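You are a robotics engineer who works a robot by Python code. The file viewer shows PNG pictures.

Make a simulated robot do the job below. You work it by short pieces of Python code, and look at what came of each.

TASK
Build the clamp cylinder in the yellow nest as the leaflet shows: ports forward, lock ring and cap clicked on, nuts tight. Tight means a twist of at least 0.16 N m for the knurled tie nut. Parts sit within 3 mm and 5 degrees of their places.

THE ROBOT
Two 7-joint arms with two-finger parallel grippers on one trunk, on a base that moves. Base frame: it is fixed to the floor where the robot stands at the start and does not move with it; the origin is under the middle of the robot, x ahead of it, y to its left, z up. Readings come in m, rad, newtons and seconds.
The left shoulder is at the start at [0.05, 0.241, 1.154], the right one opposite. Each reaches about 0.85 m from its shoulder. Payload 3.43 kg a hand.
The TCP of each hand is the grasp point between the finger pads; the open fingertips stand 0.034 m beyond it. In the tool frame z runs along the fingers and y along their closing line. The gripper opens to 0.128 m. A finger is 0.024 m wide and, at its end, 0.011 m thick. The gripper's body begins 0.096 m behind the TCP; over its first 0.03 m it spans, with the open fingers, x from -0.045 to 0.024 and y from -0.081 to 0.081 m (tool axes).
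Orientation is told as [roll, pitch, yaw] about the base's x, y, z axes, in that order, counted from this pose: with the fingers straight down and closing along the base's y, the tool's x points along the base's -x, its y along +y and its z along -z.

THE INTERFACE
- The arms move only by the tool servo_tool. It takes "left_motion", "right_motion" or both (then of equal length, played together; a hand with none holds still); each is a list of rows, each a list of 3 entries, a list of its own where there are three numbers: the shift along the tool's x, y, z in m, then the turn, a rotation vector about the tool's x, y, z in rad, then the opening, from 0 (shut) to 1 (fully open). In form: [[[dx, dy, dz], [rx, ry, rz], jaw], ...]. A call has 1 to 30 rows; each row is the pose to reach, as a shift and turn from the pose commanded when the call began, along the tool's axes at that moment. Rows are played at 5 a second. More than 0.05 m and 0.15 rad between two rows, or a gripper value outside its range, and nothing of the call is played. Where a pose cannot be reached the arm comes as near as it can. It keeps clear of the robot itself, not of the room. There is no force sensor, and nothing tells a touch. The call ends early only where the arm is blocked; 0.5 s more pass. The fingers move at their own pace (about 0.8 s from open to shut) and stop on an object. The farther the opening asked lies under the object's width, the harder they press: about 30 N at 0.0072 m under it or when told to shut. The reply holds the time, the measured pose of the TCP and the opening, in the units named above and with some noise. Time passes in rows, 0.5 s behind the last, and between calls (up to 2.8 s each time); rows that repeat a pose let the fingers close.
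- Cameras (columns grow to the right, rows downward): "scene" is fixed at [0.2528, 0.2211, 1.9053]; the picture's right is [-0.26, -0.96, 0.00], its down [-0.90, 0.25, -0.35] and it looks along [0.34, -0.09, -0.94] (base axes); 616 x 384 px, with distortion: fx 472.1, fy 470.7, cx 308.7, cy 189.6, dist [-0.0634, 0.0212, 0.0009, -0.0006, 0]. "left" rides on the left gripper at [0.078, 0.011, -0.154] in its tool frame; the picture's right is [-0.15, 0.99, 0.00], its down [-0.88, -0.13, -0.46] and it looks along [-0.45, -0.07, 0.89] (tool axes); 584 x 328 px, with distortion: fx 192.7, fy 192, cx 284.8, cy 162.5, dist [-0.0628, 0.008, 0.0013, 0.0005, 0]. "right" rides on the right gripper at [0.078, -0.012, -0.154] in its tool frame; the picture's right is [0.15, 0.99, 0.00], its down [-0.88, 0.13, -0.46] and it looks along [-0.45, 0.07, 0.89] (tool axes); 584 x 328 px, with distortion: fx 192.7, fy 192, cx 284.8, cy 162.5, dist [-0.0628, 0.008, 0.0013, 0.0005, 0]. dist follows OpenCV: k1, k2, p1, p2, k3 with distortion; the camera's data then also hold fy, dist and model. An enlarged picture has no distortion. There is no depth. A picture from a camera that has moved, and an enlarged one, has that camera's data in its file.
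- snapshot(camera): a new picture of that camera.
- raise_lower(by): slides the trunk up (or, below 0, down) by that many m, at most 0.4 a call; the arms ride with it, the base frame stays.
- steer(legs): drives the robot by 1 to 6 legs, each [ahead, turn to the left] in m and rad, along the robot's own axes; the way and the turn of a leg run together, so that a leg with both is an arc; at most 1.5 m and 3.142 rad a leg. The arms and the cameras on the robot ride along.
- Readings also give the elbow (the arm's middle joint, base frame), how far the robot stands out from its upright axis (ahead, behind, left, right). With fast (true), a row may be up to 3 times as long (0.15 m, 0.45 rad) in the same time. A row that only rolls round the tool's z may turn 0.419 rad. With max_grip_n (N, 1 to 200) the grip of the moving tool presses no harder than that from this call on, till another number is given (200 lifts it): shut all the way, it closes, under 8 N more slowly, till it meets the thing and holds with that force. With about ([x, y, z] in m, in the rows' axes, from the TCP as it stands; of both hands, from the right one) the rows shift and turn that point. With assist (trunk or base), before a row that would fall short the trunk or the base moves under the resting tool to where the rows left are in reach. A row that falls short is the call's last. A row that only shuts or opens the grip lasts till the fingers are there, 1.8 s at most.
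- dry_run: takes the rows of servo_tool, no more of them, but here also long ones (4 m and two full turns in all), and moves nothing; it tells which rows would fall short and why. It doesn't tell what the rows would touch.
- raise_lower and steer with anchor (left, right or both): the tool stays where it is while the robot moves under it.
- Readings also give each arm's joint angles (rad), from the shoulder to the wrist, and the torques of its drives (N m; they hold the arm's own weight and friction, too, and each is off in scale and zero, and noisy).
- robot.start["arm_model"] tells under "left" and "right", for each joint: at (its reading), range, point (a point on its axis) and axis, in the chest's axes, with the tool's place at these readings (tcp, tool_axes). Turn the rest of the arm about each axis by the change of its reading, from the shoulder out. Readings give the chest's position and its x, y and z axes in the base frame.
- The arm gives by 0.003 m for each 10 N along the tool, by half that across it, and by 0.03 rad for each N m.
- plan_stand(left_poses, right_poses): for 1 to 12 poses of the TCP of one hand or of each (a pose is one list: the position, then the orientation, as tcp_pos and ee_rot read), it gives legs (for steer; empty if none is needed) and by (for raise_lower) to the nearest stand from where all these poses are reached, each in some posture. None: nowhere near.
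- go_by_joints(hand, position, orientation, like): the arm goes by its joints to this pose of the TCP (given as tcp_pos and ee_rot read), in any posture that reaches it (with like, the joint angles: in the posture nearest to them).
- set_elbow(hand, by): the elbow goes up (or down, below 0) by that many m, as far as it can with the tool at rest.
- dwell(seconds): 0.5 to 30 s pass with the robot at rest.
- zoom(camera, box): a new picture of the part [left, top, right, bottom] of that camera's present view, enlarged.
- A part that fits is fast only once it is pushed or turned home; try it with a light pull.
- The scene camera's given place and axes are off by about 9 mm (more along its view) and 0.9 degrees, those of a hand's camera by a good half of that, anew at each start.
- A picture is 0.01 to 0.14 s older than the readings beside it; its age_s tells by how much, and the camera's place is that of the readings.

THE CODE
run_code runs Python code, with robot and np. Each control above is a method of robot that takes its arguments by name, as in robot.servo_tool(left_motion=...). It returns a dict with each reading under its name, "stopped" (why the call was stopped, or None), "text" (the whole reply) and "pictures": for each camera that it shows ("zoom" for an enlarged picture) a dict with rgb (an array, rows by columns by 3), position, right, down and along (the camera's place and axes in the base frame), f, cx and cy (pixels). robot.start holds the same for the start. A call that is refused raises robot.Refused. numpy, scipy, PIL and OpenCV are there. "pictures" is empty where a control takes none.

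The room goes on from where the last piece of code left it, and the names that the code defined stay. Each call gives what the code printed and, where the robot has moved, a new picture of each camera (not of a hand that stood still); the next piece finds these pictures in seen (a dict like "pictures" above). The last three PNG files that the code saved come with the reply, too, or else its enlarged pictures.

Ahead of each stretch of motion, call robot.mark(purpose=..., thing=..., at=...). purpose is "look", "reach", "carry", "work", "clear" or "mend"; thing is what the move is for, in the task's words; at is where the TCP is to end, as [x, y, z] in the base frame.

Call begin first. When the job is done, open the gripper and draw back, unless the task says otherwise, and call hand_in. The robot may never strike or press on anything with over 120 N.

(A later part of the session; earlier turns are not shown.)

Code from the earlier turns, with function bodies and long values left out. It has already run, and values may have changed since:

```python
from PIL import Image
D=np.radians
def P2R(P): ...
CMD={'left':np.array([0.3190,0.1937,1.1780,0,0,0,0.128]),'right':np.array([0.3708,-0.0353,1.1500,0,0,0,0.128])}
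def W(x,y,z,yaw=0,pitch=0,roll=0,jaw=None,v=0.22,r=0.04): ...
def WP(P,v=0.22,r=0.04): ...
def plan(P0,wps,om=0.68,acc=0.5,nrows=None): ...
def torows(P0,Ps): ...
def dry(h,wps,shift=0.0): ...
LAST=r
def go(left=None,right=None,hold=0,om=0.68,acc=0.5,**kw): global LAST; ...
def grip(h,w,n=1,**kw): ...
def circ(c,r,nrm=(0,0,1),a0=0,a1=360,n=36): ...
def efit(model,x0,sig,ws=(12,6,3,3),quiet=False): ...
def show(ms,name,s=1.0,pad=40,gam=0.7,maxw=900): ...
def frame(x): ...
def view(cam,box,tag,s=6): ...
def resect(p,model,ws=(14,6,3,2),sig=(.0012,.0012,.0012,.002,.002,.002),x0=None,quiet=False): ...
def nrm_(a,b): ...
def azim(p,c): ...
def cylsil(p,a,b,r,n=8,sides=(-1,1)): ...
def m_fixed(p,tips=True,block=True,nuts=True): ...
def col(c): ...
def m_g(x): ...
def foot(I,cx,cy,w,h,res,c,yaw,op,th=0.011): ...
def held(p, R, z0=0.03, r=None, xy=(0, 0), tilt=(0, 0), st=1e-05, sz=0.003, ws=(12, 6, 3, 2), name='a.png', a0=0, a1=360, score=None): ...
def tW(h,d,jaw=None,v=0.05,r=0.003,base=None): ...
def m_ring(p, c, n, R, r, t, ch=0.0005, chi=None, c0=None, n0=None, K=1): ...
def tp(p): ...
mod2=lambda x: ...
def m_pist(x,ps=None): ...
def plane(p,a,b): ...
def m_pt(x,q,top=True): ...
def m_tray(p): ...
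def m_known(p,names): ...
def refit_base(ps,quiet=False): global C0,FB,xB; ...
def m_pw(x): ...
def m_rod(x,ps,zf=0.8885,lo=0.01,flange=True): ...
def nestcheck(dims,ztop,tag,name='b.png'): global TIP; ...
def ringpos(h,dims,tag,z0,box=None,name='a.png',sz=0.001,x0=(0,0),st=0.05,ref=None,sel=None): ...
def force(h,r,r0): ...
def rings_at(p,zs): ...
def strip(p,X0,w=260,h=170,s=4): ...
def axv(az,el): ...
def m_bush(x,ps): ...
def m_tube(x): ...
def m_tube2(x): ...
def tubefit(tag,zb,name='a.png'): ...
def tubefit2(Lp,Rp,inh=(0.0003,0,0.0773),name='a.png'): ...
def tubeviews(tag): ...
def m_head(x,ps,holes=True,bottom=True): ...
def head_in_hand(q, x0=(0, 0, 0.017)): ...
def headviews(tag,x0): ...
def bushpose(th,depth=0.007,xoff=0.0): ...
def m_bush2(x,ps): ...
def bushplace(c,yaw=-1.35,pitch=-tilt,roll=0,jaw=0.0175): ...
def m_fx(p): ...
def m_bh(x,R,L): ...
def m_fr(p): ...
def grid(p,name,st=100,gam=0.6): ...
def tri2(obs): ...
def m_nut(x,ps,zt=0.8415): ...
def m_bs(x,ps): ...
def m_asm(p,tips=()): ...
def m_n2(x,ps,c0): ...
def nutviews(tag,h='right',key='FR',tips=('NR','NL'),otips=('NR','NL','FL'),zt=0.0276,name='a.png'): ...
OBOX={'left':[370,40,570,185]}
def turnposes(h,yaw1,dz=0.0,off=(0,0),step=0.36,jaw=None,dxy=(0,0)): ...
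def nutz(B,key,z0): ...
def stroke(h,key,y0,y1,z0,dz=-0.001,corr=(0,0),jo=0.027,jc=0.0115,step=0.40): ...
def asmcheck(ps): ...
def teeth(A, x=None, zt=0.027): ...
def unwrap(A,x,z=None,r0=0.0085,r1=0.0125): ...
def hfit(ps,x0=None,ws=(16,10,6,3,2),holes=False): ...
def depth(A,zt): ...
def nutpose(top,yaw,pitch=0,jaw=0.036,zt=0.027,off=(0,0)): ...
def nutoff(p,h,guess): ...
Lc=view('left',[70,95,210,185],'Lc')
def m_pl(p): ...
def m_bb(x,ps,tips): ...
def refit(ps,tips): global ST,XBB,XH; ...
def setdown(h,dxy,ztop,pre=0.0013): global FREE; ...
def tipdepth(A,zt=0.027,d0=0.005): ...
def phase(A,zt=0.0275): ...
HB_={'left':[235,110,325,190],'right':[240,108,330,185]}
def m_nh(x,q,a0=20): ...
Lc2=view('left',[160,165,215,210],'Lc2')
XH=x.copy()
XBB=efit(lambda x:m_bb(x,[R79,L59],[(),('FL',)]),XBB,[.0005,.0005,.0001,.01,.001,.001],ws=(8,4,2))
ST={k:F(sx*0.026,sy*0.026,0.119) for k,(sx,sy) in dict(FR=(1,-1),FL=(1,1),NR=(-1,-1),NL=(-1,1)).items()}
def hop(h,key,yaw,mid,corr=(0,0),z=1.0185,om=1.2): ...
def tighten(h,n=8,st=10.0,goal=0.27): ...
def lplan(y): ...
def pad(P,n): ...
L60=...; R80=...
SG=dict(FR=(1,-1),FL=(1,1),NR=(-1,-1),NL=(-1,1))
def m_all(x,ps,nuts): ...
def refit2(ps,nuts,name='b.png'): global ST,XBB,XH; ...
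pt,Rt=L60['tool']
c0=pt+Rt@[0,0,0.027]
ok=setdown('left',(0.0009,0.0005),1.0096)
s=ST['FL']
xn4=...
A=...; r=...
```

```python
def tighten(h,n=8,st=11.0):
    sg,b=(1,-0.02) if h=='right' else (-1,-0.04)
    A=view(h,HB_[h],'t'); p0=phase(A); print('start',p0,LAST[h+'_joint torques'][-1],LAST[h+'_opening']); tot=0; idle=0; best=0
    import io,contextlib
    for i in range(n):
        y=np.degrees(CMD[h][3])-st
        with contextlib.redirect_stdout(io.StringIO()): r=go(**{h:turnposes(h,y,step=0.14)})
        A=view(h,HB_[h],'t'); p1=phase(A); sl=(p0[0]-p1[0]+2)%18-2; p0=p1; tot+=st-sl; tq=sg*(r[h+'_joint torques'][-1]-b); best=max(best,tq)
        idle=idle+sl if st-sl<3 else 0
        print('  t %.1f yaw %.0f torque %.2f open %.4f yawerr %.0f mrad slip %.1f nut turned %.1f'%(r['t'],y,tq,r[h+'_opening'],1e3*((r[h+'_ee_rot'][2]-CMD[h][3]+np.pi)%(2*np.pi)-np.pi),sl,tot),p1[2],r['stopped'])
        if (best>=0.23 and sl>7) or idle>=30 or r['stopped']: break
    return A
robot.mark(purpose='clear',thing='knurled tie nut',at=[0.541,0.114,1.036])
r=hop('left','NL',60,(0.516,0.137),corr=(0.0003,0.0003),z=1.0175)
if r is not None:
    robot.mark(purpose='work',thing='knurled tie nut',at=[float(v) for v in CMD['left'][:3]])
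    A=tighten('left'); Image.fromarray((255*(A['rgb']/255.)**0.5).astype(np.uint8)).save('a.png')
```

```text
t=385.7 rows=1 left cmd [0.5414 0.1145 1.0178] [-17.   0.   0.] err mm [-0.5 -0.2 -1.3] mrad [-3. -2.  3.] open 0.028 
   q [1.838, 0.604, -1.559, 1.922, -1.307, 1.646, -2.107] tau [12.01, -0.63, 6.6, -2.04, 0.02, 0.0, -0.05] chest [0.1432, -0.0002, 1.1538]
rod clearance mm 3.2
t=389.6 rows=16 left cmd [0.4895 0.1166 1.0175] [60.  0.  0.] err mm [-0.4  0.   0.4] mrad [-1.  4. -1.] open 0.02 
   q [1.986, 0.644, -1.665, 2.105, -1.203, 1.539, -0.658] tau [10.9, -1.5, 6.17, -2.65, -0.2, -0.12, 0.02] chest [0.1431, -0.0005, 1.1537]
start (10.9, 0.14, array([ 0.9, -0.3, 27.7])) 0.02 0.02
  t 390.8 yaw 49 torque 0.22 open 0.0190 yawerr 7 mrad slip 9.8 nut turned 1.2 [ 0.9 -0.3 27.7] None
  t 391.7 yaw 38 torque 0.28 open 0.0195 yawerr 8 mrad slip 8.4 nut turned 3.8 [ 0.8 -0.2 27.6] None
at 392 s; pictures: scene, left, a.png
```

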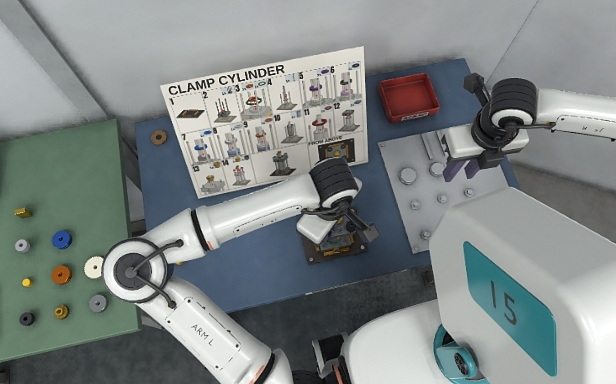

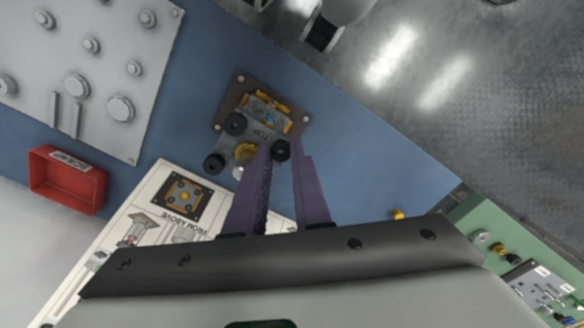

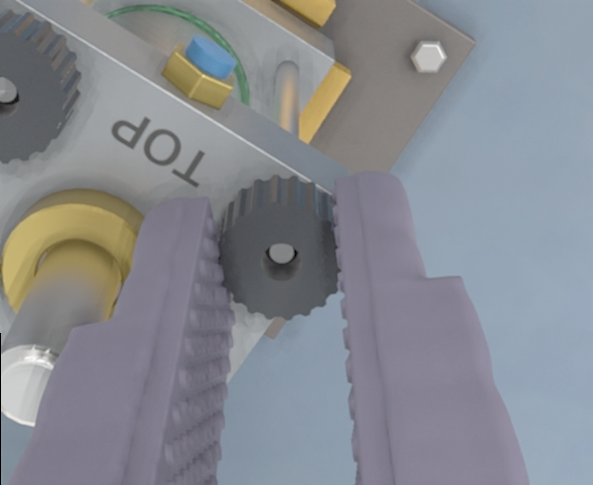

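```python
s=ST['NR']
t=dry('left',[W(0.4895,0.1166,1.036,38,jaw=0.028),W(0.464,0.091,1.038,38),W(s[0],s[1],1.036,38),W(s[0],s[1],1.0175,38),W(s[0],s[1],1.0175,-45)]); print(t)
if t.startswith('every'):
    robot.mark(purpose='clear',thing='knurled tie nut',at=[0.4895,0.1166,1.036])
    r=hop('left','NR',38,(0.462,0.091),corr=(0.0003,0.0003),z=1.0175)
    if r is not None:
        robot.mark(purpose='work',thing='knurled tie nut',at=[float(v) for v in CMD['left'][:3]])
        A=tighten('left',n=7); Image.fromarray((255*(A['rgb']/255.)**0.5).astype(np.uint8)).save('a.png')
```

```text
every row is in reach
t=392.4 rows=1 left cmd [0.4895 0.1166 1.0175] [38.  0.  0.] err mm [-0.6  0.1  0.2] mrad [-3. -2.  1.] open 0.0276 
   q [1.951, 0.649, -1.632, 2.114, -1.227, 1.559, -1.026] tau [10.28, -1.38, 6.01, -2.69, 0.03, 0.03, -0.07] chest [0.1446, -0.0006, 1.1538]
rod clearance mm 4.5
t=394.9 rows=8 left cmd [0.4874 0.0646 1.0175] [38.  0.  0.] err mm [-1.1 -1.  -0.2] mrad [-3. -2.  1.] open 0.0195 
   q [1.96, 0.469, -1.63, 2.028, -1.21, 1.524, -0.937] tau [11.66, -0.3, 6.41, -2.82, -0.11, -0.2, -0.07] chest [0.1437, 0.0005, 1.1537]
start (16.7, 0.12, array([ 0.1,  0.1, 27.5])) -0.07 0.0195
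  t 395.8 yaw 27 torque 0.23 open 0.0196 yawerr 10 mrad slip 6.7 nut turned 4.3 [ 0.  -0.  27.4] None
  t 396.6 yaw 16 torque 0.13 open 0.0200 yawerr 7 mrad slip 11.2 nut turned 4.1 [ 0.4 -0.2 27.6] None
at 397 s; pictures: scene, left, a.png
```

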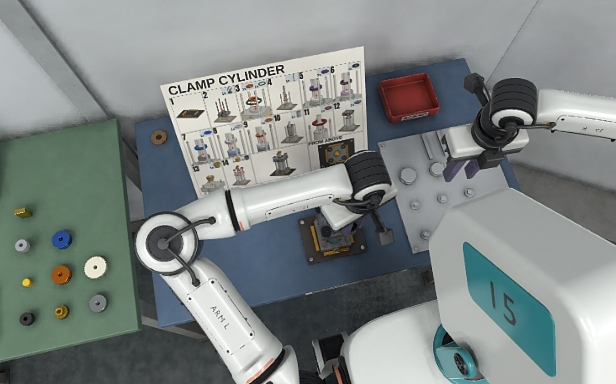

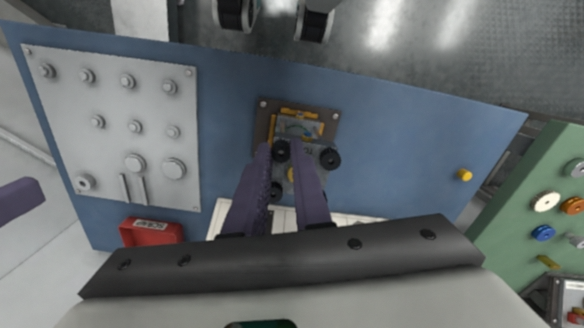

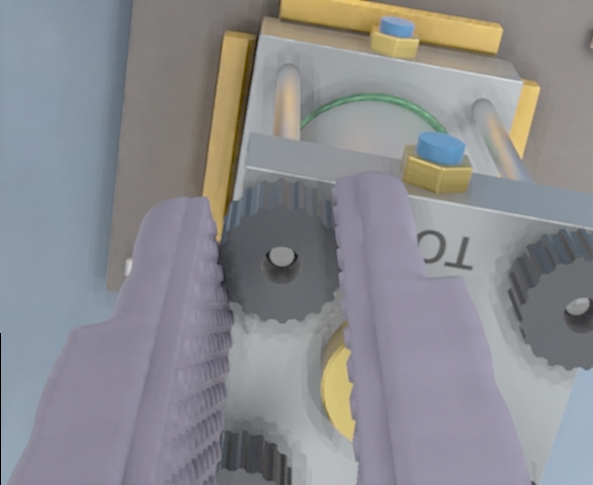

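```python
Lc3=view('left',[445,155,490,195],'Lc3'); resect(Lc3,None,quiet=True)
Sc=view('scene',[160,240,200,280],'Sc')
def m_cap(x,ps,c0):
    c=np.array(x[:3]); R,rt,ch,Hh=x[3:7]; M=[]
    for p in ps:
        az=azim(p,c0)
        M+=[(p,circ(c,rt,n=20)),(p,circ(c-[0,0,ch],R,a0=az+110,a1=az+250,n=14)),(p,circ(c-[0,0,Hh],R,a0=az-70,a1=az+70,n=14))]+cylsil(p,c-[0,0,Hh-0.001],c-[0,0,ch+0.001],R,n=5)
    return M
X,e=tri2([(Lc,(228,433)),(Lc2,(148,152))]); print(X,e)
c0=np.array([0.5437,0.4415,0.857])
xc=efit(lambda x:m_cap(x,[Lc,Lc2,Lc3],c0),[*c0,0.0095,0.008,0.0015,0.016],[.002,.002,.002,.001,.001,.001,.002],ws=(14,8,5,3,2))
show(m_cap(xc,[Lc,Lc2,Lc3],c0),'a.png',s=3,pad=30)
```

```text
[0.5435 0.4432 0.8549] [0.67, 0.67]
fit [0.5443 0.4413 0.8576 0.0099 0.0084 0.0016 0.017 ] 
  sd [0.0001 0.0001 0.0002 0.0001 0.0001 0.0002 0.0002] med res px 0.10 used 70/174
at 397 s; pictures: a.png
```

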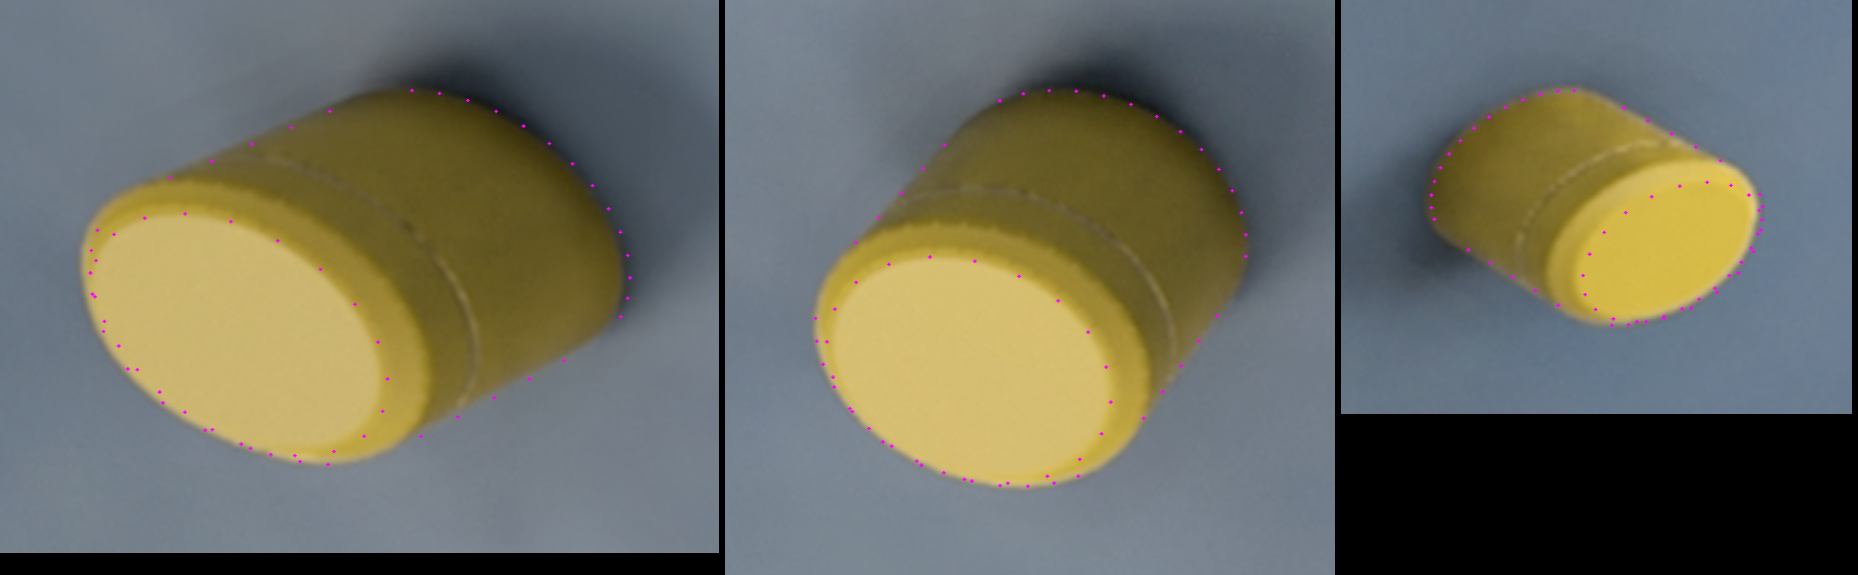

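```python
CAP=np.array([0.5443,0.4413,0.858]); P=CMD['left'].copy()
robot.mark(purpose='clear',thing='knurled tie nut',at=[float(P[0]),float(P[1]),1.07])
grip('left',0.028)
robot.mark(purpose='reach',thing='yellow cap',at=[0.5443,0.4413,0.879])
Pl=plan(CMD['left'],[W(P[0]-0.001,P[1],1.085,16,jaw=0.028,v=0.18,r=0.015),W(0.53,0.36,1.05,25,jaw=0.036,r=0.09),W(CAP[0],CAP[1],0.94,28,v=0.2,r=0.02),W(CAP[0],CAP[1],0.905,28,v=0.1,r=0.005),W(CAP[0],CAP[1],0.8795,28,v=0.04)])
print(np.round(Pl[:7,:3],3)); t=robot.dry_run(left_motion=torows(CMD['left'],Pl))['text']; print(t)
if t.startswith('every'):
    r=go(left=Pl)
    L62=view('left',[215,95,345,205],'L62'); pt,Rt=resect(L62,None)
    x=efit(lambda x:m_cap(x,[L62],CAP),xc,[.002,.002,.0001,.0001,.0001,.0001,.0001],ws=(14,8,5,3)); print('cap in tool',Rt.T@(x[:3]-pt))
    show(m_cap(x,[L62],CAP),'a.png',s=2,pad=150)
    R82=view('right',OBOX['right'],'R82'); Image.fromarray(R82['rgb']).save('b.png')
```

```text
t=397.3 rows=1 left cmd [0.4874 0.0646 1.0175] [16.  0.  0.] err mm [-0.7 -0.6 -0.2] mrad [-2. -1. -0.] open 0.028 
   q [1.913, 0.471, -1.581, 2.026, -1.234, 1.566, -1.309] tau [11.01, -1.06, 6.45, -2.56, 0.03, 0.08, -0.02] chest [0.1438, 0.0004, 1.1537]
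[[0.487 0.065 1.027]
 [0.487 0.065 1.056]
 [0.489 0.079 1.083]
 [0.495 0.121 1.078]
 [0.501 0.164 1.073]
 [0.507 0.206 1.068]
 [0.514 0.249 1.063]]
every row is in reach
t=401.3 rows=18 left cmd [0.5443 0.4413 0.8795] [28.  0.  0.] err mm [-0.3  0.4 -1. ] mrad [-6.  5. -2.] open 0.035 
   q [1.656, 1.403, -1.791, 1.817, -1.585, 1.438, -2.243] tau [7.37, -1.11, 6.79, -0.48, -0.01, 0.0, -0.01] chest [0.144, 0.0002, 1.1536]
L62 true-cmd mm [ 0.46  0.66 -0.33] mrad [-3.6  4.8 -2.2] true-read [0.8 0.3 0.7]
fit [0.5439 0.4413 0.8576 0.01   0.0085 0.0016 0.017 ] 
  sd [0.0001 0.0001 0.0001 0.     0.0001 0.0001 0.0001] med res px 0.14 used 46/58
cap in tool [ 0.001  -0.0002  0.0216]
at 401 s; pictures: scene, left, a.png, b.png
```

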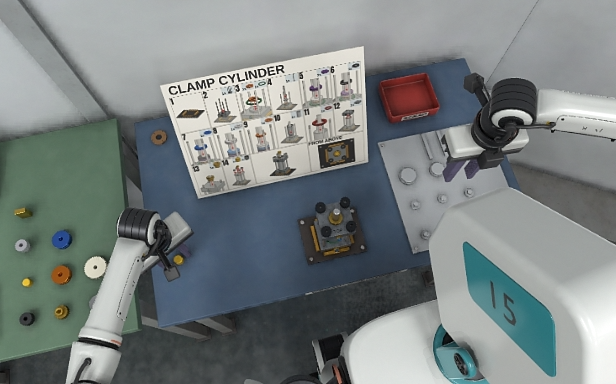

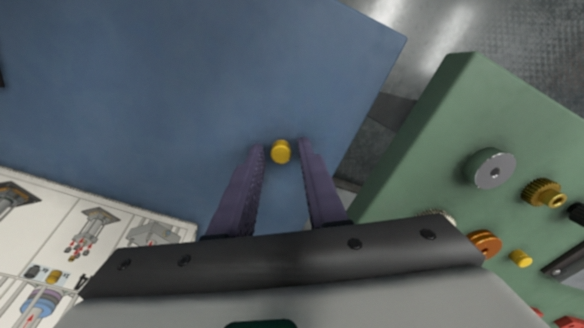

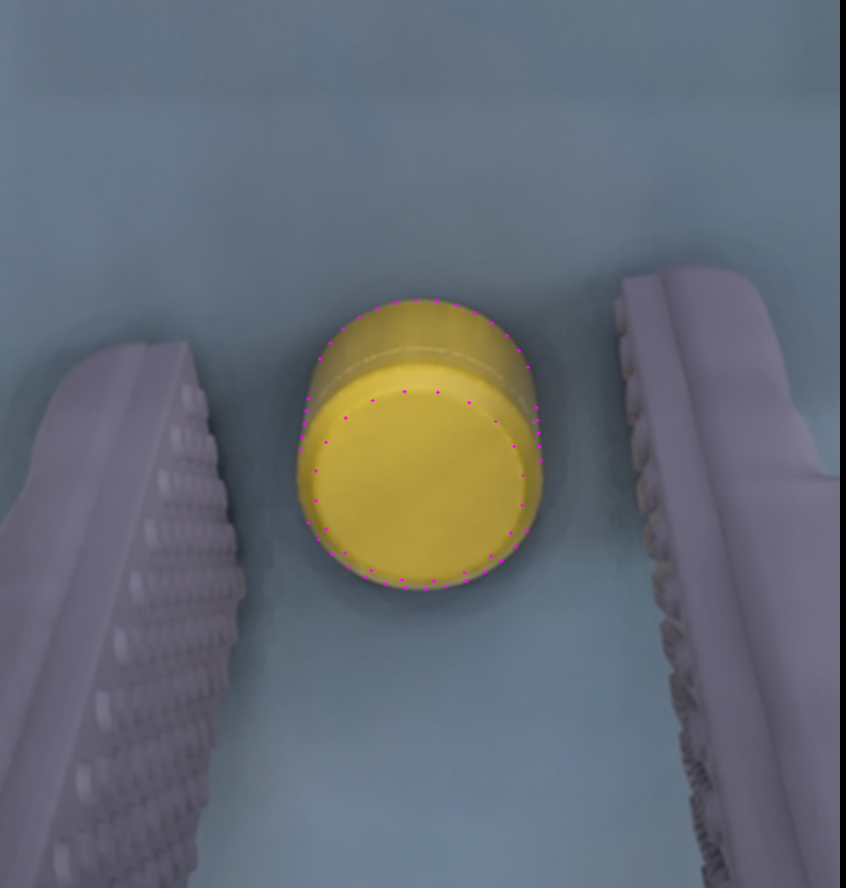

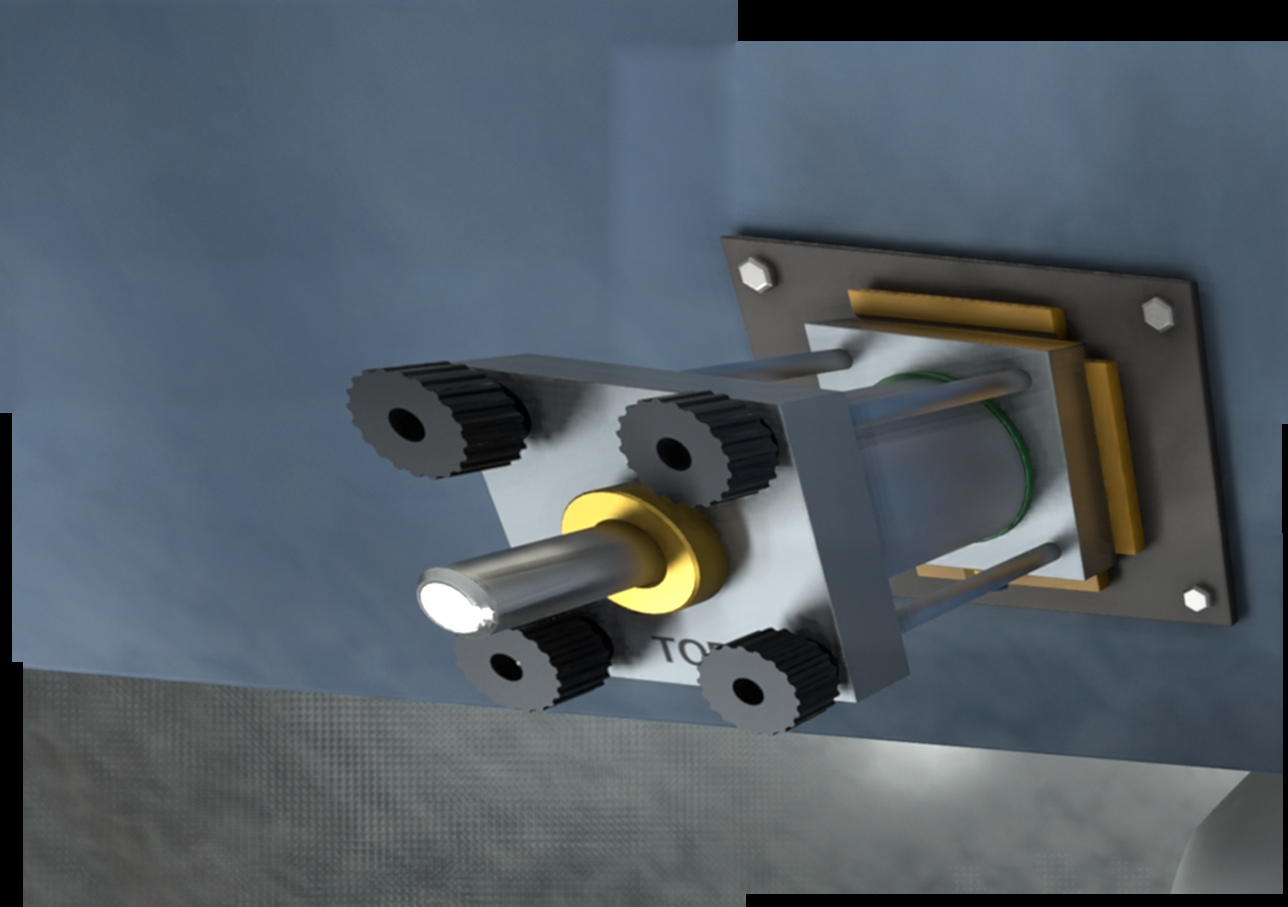

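```python
resect(R82,m_pl,quiet=True)
mod=lambda x:[(R82,circ([x[0],x[1],1.0208],0.0053,n=24))]+cylsil(R82,[x[2],x[3],0.99],[x[0],x[1],1.018],0.00695,n=12)
xr=efit(mod,[0.5141,0.0893,0.5141,0.0893],[.001]*4,ws=(8,4,2)); TIP=np.array([xr[0],xr[1],1.0208])
grip('left',0.010)
T1=nutpose([TIP[0]+0.0004,TIP[1]+0.0005,1.0438],-52,0,0.010,0.0216,(0.001,0)); T0=T1.copy(); T0[2]+=0.016; T0[3]+=D(2)
robot.mark(purpose='carry',thing='yellow cap',at=[float(T1[0]),float(T1[1]),1.047])
Pl=plan(CMD['left'],[W(CAP[0],CAP[1],0.98,28,r=0.06),W(0.52,0.2,1.085,-15,r=0.06),WP(T0,v=0.15,r=0.008),WP(T1,v=0.035)])
t=robot.dry_run(left_motion=torows(CMD['left'],Pl))['text']; print(t)
if t.startswith('every'):
    r=go(left=Pl,hold=1)
    OBOX['right']=[5,60,205,175]
    L63=view('left',[185,45,380,225],'L63'); R83=view('right',OBOX['right'],'R83')
    Image.fromarray(L63['rgb']).save('a.png'); Image.fromarray(R83['rgb']).save('b.png')
```

```text
fit [0.5143 0.0882 0.514  0.0892] 
  sd [0.0001 0.0002 0.0003 0.0009] med res px 0.30 used 30/48
t=402.0 rows=1 left cmd [0.5443 0.4413 0.8795] [28.  0.  0.] err mm [-0.4  0.4 -1.1] mrad [-6.  5. -2.] open 0.019 
   q [1.656, 1.403, -1.791, 1.817, -1.585, 1.438, -2.243] tau [7.83, -2.19, 6.85, -0.74, 0.03, 0.07, -0.02] chest [0.144, 0.0001, 1.1536]
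every row is in reach
t=405.6 rows=17 left cmd [0.5153 0.0879 1.0654] [-52.   0.   0.] err mm [-0.3  0.6  1. ] mrad [ 1.  1. -1.] open 0.019 
   q [1.894, 0.52, -1.449, 1.908, -1.208, 1.738, -2.613] tau [11.47, -0.39, 6.24, -2.71, -0.03, 0.01, 0.05] chest [0.1441, 0.0001, 1.1538]
at 406 s; pictures: scene, left, a.png, b.png
```

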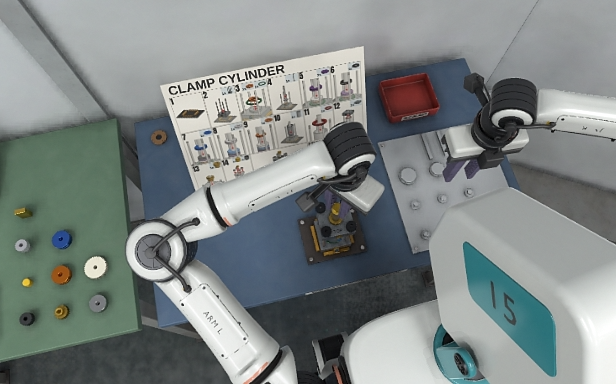

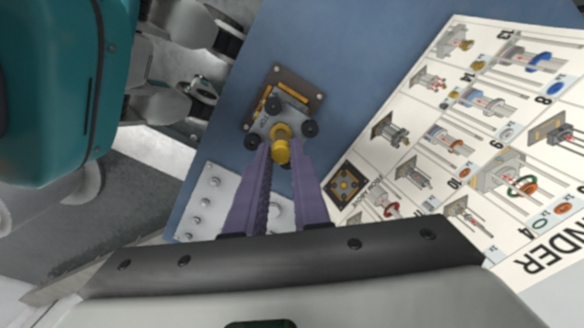

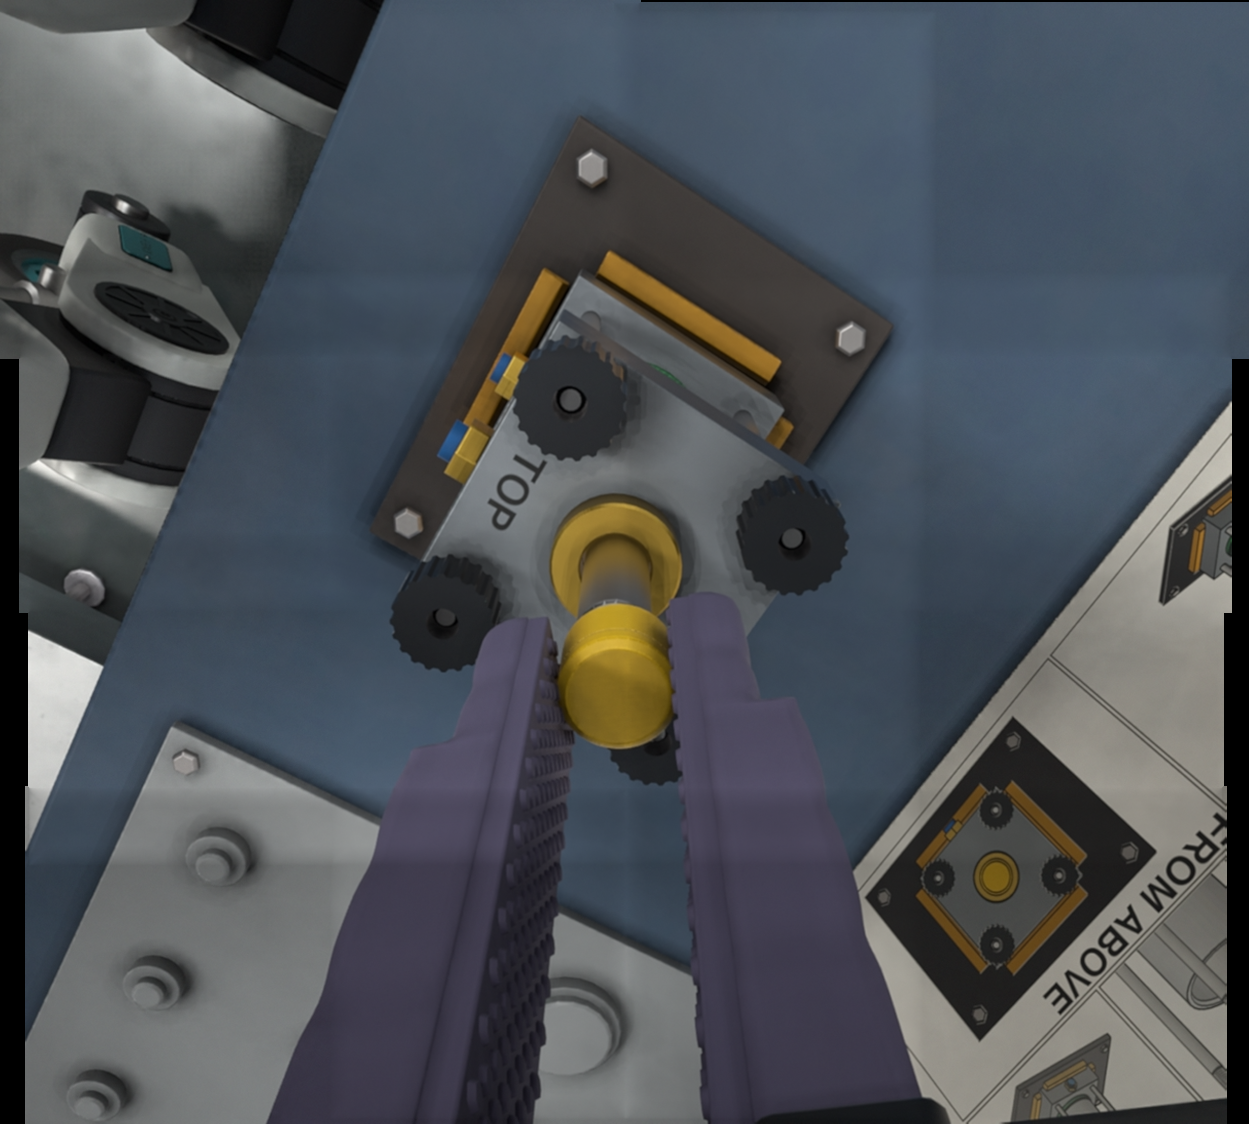

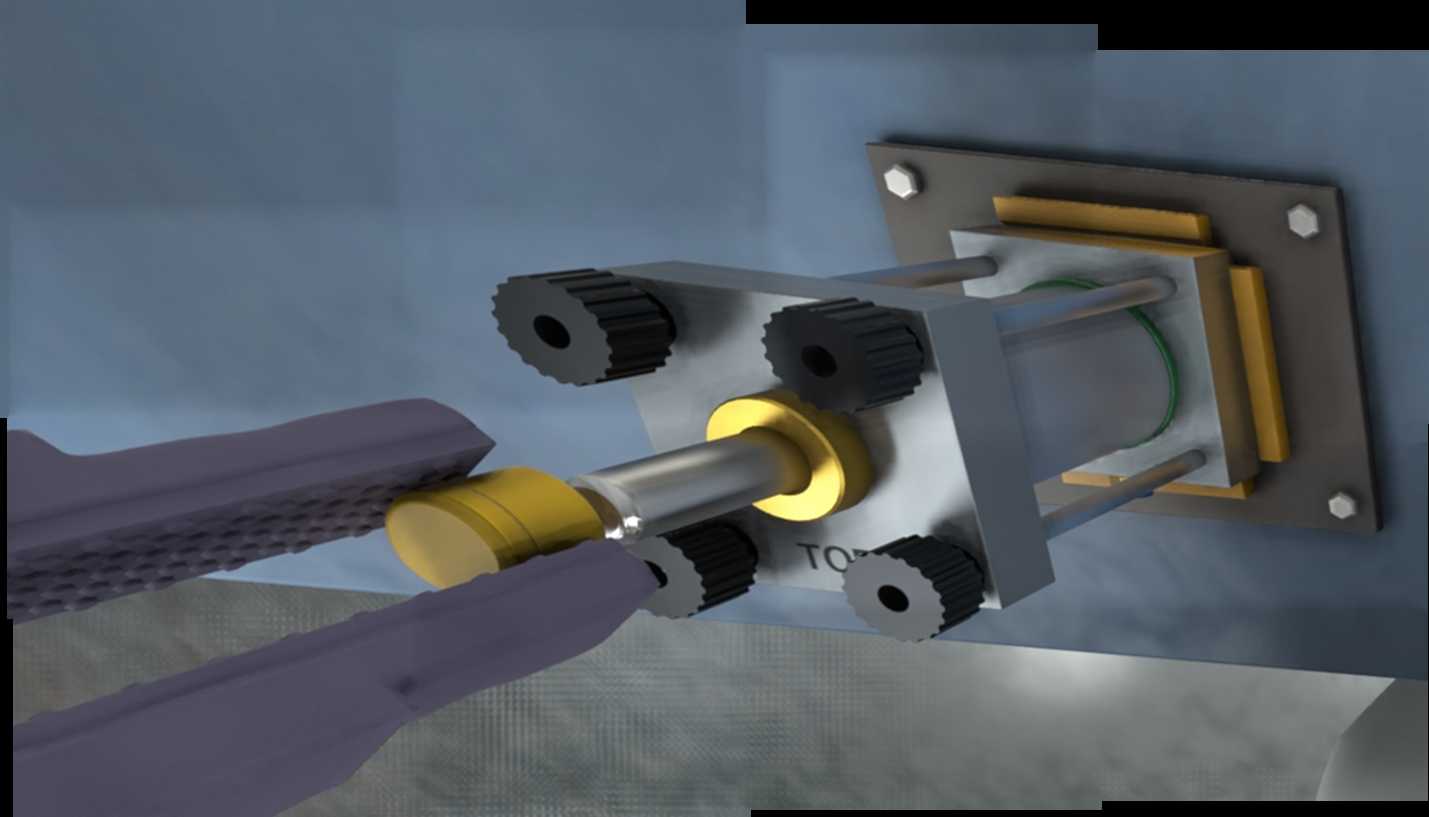

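```python
refit2([L63,R83],[('NL','NR','FL'),('FL','NR','FR')],name=None)
XALL=np.r_[XBB,0.1232]
def m_full(p,nuts): return m_pl(p)+m_all(XALL,[p],[nuts])
pt,Rt=resect(L63,lambda p:m_full(p,('NL','NR','FL'))); resect(R83,lambda p:m_full(p,('FL','NR','FR')))
def m_cp(x,L,R,c0):
    c=np.array(x[:3]); n=nrm_(x[3],x[4]); az=azim(L,c0); ar=azim(R,c0)
    return [(L,circ(c,0.0085,n,n=20)),(L,circ(c-n*0.0016,0.01,n,az+115,az+245,n=14)),(L,circ(c-n*0.017,0.01,n,az-60,az+60,n=14)),
            (R,circ(c,0.0085,n,ar-20,ar+200,n=16)),(R,circ(c-n*0.0016,0.01,n,ar+100,ar+200,n=10)),(R,circ(c-n*0.017,0.01,n,ar-20,ar+80,n=10))]
c0=pt+Rt@[0.001,0,0.0216]
xcp=efit(lambda x:m_cp(x,L63,R83,c0),[*c0,0,0],[.001,.001,.001,.02,.02],ws=(8,5,3,2)); print('in tool',Rt.T@(xcp[:3]-pt),np.degrees(xcp[3:]))
def m_r2(x,L,R):
    b=np.array([x[3],x[4],0.985]); t=np.array(x[:3]); ar=azim(R,t)
    return cylsil(R,b+[0,0,0.003],t-[0,0,0.003],0.00695,n=14)+cylsil(L,b+[0,0,0.003],t-[0,0,0.008],0.00695,n=10)+[(R,circ(t,0.0053,a0=ar-60,a1=ar+100,n=14))]
xr=efit(lambda x:m_r2(x,L63,R83),[*TIP,0.514,0.0892],[.001,.001,.0003,.001,.001],ws=(6,3,2)); print('cap off rod mm',1e3*(xcp[:3]-xr[:3]))
show(m_cp(xcp,L63,R83,c0)+m_r2(xr,L63,R83),'a.png',s=3,pad=40,maxw=1000)
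```

```text
L63 true-cmd mm [0.62 0.23 0.3 ] mrad [ 0.3 -0.4 -1.1] true-read [ 0.9 -0.3 -0.7]
R83 true-cmd mm [-0.69  0.74 -0.31] mrad [ 1.9 -1.1  1.4] true-read [-0.7  0.7  1.4]
fit [ 0.5141  0.0891  0.8678 -0.0396 -0.0009  0.0006  0.1232] 
  sd [0.0001 0.0001 0.0001 0.0016 0.001  0.0011 0.0001] med res px 0.33 used 108/210
{'FR': array([0.5391, 0.0621, 0.9869]), 'FL': array([0.5412, 0.1141, 0.9868]), 'NR': array([0.4872, 0.0642, 0.9869]), 'NL': array([0.4892, 0.1162, 0.9868])}
fit [ 0.5137  0.0893  0.972  -0.0469 -0.0038 -0.0023  0.0196  0.0037  0.0104] 
  sd [0.0001 0.0001 0.0001 0.0028 0.0036 0.0065 0.     0.0001 0.0001] med res px 0.23 used 60/142
head moved mm [ 0.03 -0.25  0.19] yaw,roll,pitch deg [ 0.11 -0.07 -0.07]
L63 true-cmd mm [0.71 0.24 0.38] mrad [ 0.6 -0.1 -1.1] true-read [ 1.  -0.3 -0.6]
R83 true-cmd mm [-0.78  0.8  -0.3 ] mrad [ 1.6 -1.3  1.1] true-read [-0.8  0.8  1.4]
fit [ 0.5154  0.0891  1.045  -0.0057 -0.0087] 
  sd [0.0001 0.0001 0.0001 0.0081 0.0095] med res px 0.12 used 44/84
in tool [0.0011 0.     0.0208] [-0.3261 -0.4973]
fit [0.5143 0.0885 1.0208 0.5141 0.0891] 
  sd [0.0002 0.0004 0.0003 0.0003 0.0007] med res px 0.14 used 38/62
cap off rod mm [ 1.0313  0.5989 24.1726]
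at 406 s; pictures: a.png
```

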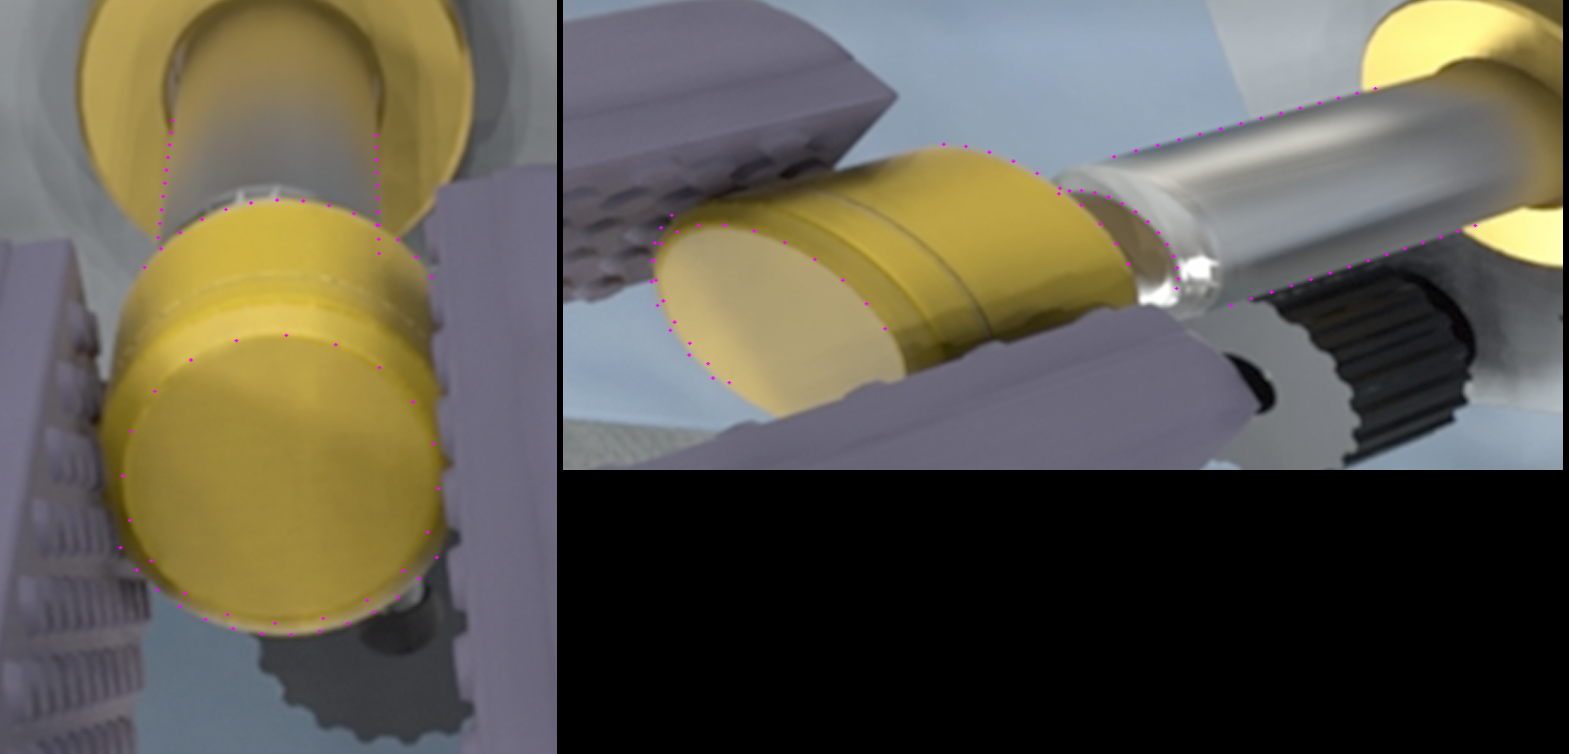

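```python
FREE=LAST; PC0=CMD['left'].copy()
A=PC0.copy(); A[:3]+=[-0.0008,-0.0003,-0.005]; B=A.copy(); B[2]=PC0[2]-0.020
r=go(left=[WP(A,v=0.02,r=0.001),WP(B,v=0.018)],hold=1); print(force('left',r,FREE))
def capviews(tag,zt=0.0208,name='a.png'):
    L=view('left',[185,45,380,225],'L'+tag); R=view('right',OBOX['right'],'R'+tag)
    pt,Rt=resect(L,lambda p:m_full(p,('NL','NR','FL'))); resect(R,lambda p:m_full(p,('FL','NR','FR')),quiet=True); c0=pt+Rt@[0.0011,0,zt]
    x=efit(lambda x:m_cp(x,L,R,c0),[*c0,0,0],[.001,.001,.0015,.02,.02],ws=(10,6,3,2)); print('cap top',x[:3],'in tool',np.round(1e3*Rt.T@(x[:3]-pt),1),np.degrees(x[3:]))
    show(m_cp(x,L,R,c0)+[(R,circ([0.514,0.0891,0.9813],0.0137,n=12))],name,s=2.2,pad=60,maxw=1000); return L,R,x
L64,R84,xcp=capviews('84')
```

```text
t=407.1 rows=7 left cmd [0.5145 0.0876 1.0454] [-52.   0.   0.] err mm [ 0.3 -1.1  2. ] mrad [ 2. -4.  1.] open 0.019 
   q [1.861, 0.522, -1.466, 1.937, -1.248, 1.709, -2.597] tau [8.96, -0.64, 4.53, -1.52, -0.14, -0.22, 0.03] chest [0.1435, 0.0001, 1.154]
[-0.6763 -0.3568 -7.041 ]
L84 true-cmd mm [ 0.61 -1.17  1.72] mrad [ 1.  -2.7 -0.2] true-read [ 0.3 -0.  -0.3]
fit [ 0.5145  0.0875  1.0267 -0.0032 -0.0053] 
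  sd [0.0001 0.0001 0.0001 0.0102 0.0097] med res px 0.12 used 46/84
cap top [0.5145 0.0875 1.0267] in tool [ 1.2  0.1 20.4] [-0.1854 -0.3025]
at 407 s; pictures: scene, left, a.png
```

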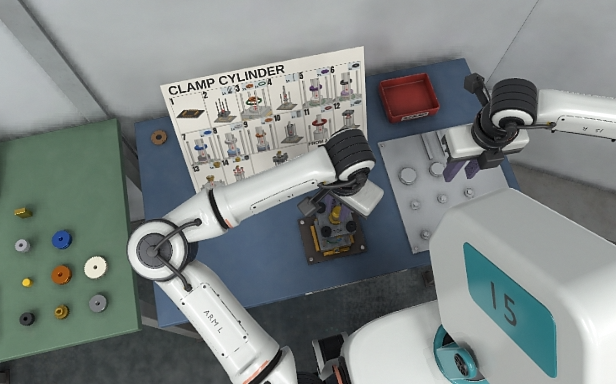

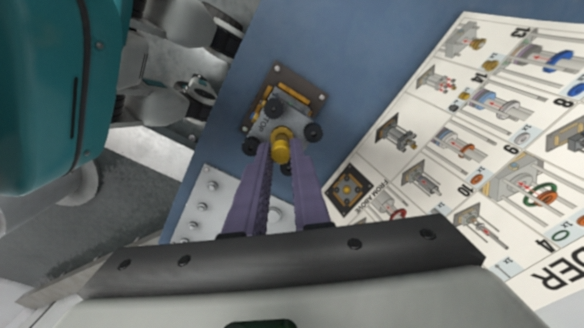

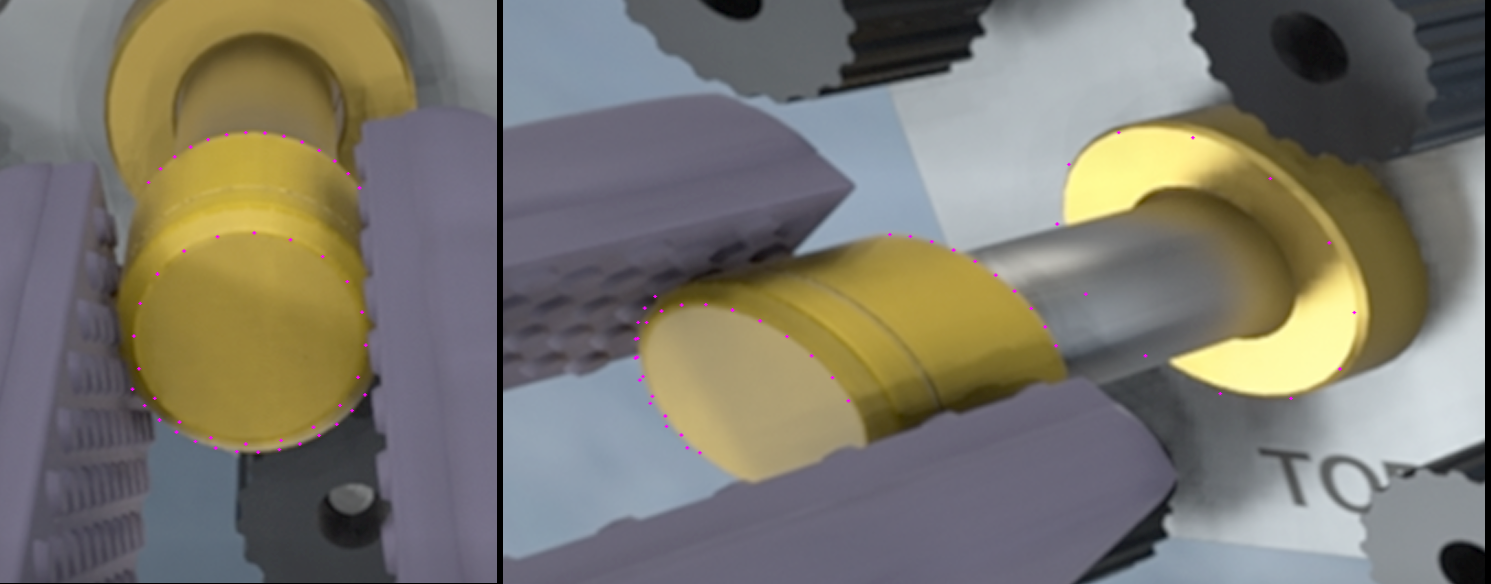

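```python
robot.mark(purpose='work',thing='yellow cap',at=[0.5144,0.0886,1.040])
B=CMD['left'].copy(); B[:3]+=[-0.0003,0.0011,-0.0065]
r=go(left=[WP(B,v=0.012)],hold=1); print(force('left',r,FREE))
L65,R85,xcp=capviews('85',zt=0.0198)
```

```text
t=408.0 rows=4 left cmd [0.5142 0.0887 1.0389] [-52.   0.   0.] err mm [ 1.3 -0.3  6.6] mrad [-2. -8.  2.] open 0.019 
   q [1.857, 0.531, -1.464, 1.948, -1.253, 1.703, -2.595] tau [5.58, -1.37, 1.18, -1.23, 0.02, -0.03, -0.04] chest [0.1426, -0.0003, 1.1538]
[  0.2629  -0.7036 -18.152 ]
L85 true-cmd mm [ 0.36 -0.79  6.82] mrad [-4.2 -6.2  0.6] true-read [-0.9 -0.5  0.2]
fit [ 0.514   0.0889  1.0254 -0.0055 -0.0034] 
  sd [0.0001 0.0001 0.0001 0.0097 0.011 ] med res px 0.14 used 36/84
cap top [0.514  0.0889 1.0254] in tool [ 1.2  0.1 20.3] [-0.3134 -0.196 ]
at 408 s; pictures: scene, a.png
```

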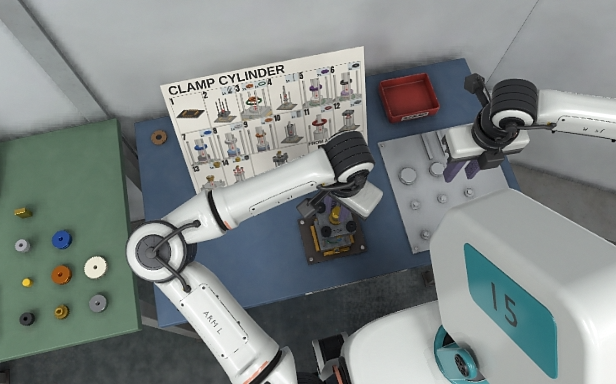

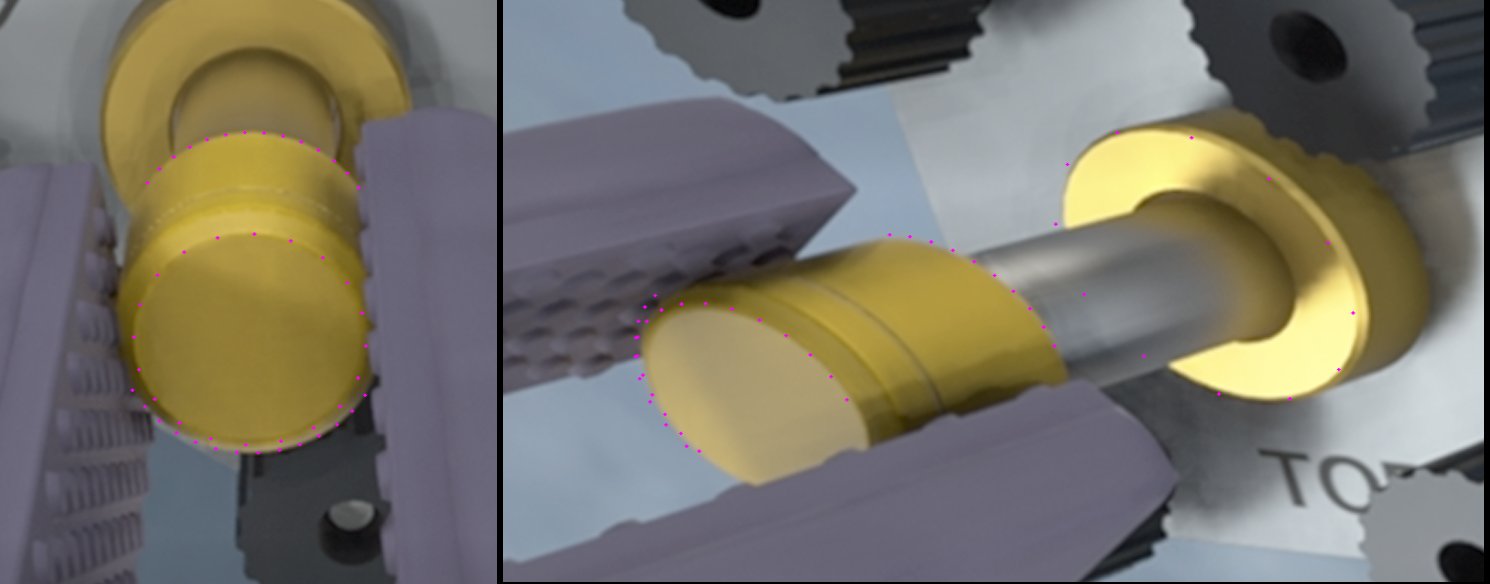

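```python
B=CMD['left'].copy(); B[2]-=0.003
r=go(left=[WP(B,v=0.012)]); print(force('left',r,FREE))
L66,R86,xcp=capviews('86',zt=0.0198,name='b.png')
pt,Rt=L66['tool']; zt=(Rt.T@(xcp[:3]-pt))[2]
B=CMD['left'].copy(); B[2]=1.0258+zt+0.0150; B[:2]+=[0.0,0.0002]
r=go(left=[WP(B,v=0.03)],hold=1); print(force('left',r,FREE))
L67,R87,xcp=capviews('87',zt=zt)
```

```text
t=408.6 rows=2 left cmd [0.5142 0.0887 1.0359] [-52.   0.   0.] err mm [-0.5 -1.2  9.4] mrad [ -3. -10.   2.] open 0.0191 
   q [1.857, 0.529, -1.464, 1.95, -1.255, 1.703, -2.592] tau [3.93, -2.7, -0.18, -0.11, 0.16, -0.31, 0.03] chest [0.1425, -0.0003, 1.1537]
[ -1.4364  -2.7909 -23.4636]
L86 true-cmd mm [ 0.24 -1.59  9.5 ] mrad [-4.  -9.1  1.1] true-read [ 0.7 -0.4  0.1]
fit [ 0.5139  0.0881  1.0255  0.0009 -0.0052] 
  sd [0.0001 0.0001 0.0001 0.0089 0.01  ] med res px 0.12 used 43/84
cap top [0.5139 0.0881 1.0255] in tool [ 1.3  0.1 19.9] [ 0.0513 -0.2995]
t=410.3 rows=6 left cmd [0.5142 0.0889 1.0607] [-52.   0.   0.] err mm [-0.7 -0.   1.3] mrad [-1. -4.  1.] open 0.019 
   q [1.881, 0.524, -1.436, 1.923, -1.216, 1.74, -2.601] tau [12.56, -0.14, 6.9, -2.55, 0.06, 0.18, -0.01] chest [0.1445, 0.0005, 1.1546]
[-1.1288  0.9809  3.2465]
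L87 true-cmd mm [-0.45 -0.6   2.15] mrad [-1.2 -2.  -0.4] true-read [ 0.3 -0.6  0.9]
fit [ 0.5131  0.0894  1.0429  0.0005 -0.0002] 
  sd [0.0001 0.0001 0.0001 0.009  0.011 ] med res px 0.18 used 47/84
cap top [0.5131 0.0894 1.0429] in tool [ 1.2  0.1 20. ] [ 0.0284 -0.0135]
at 410 s; pictures: scene, left, b.png, a.png
```

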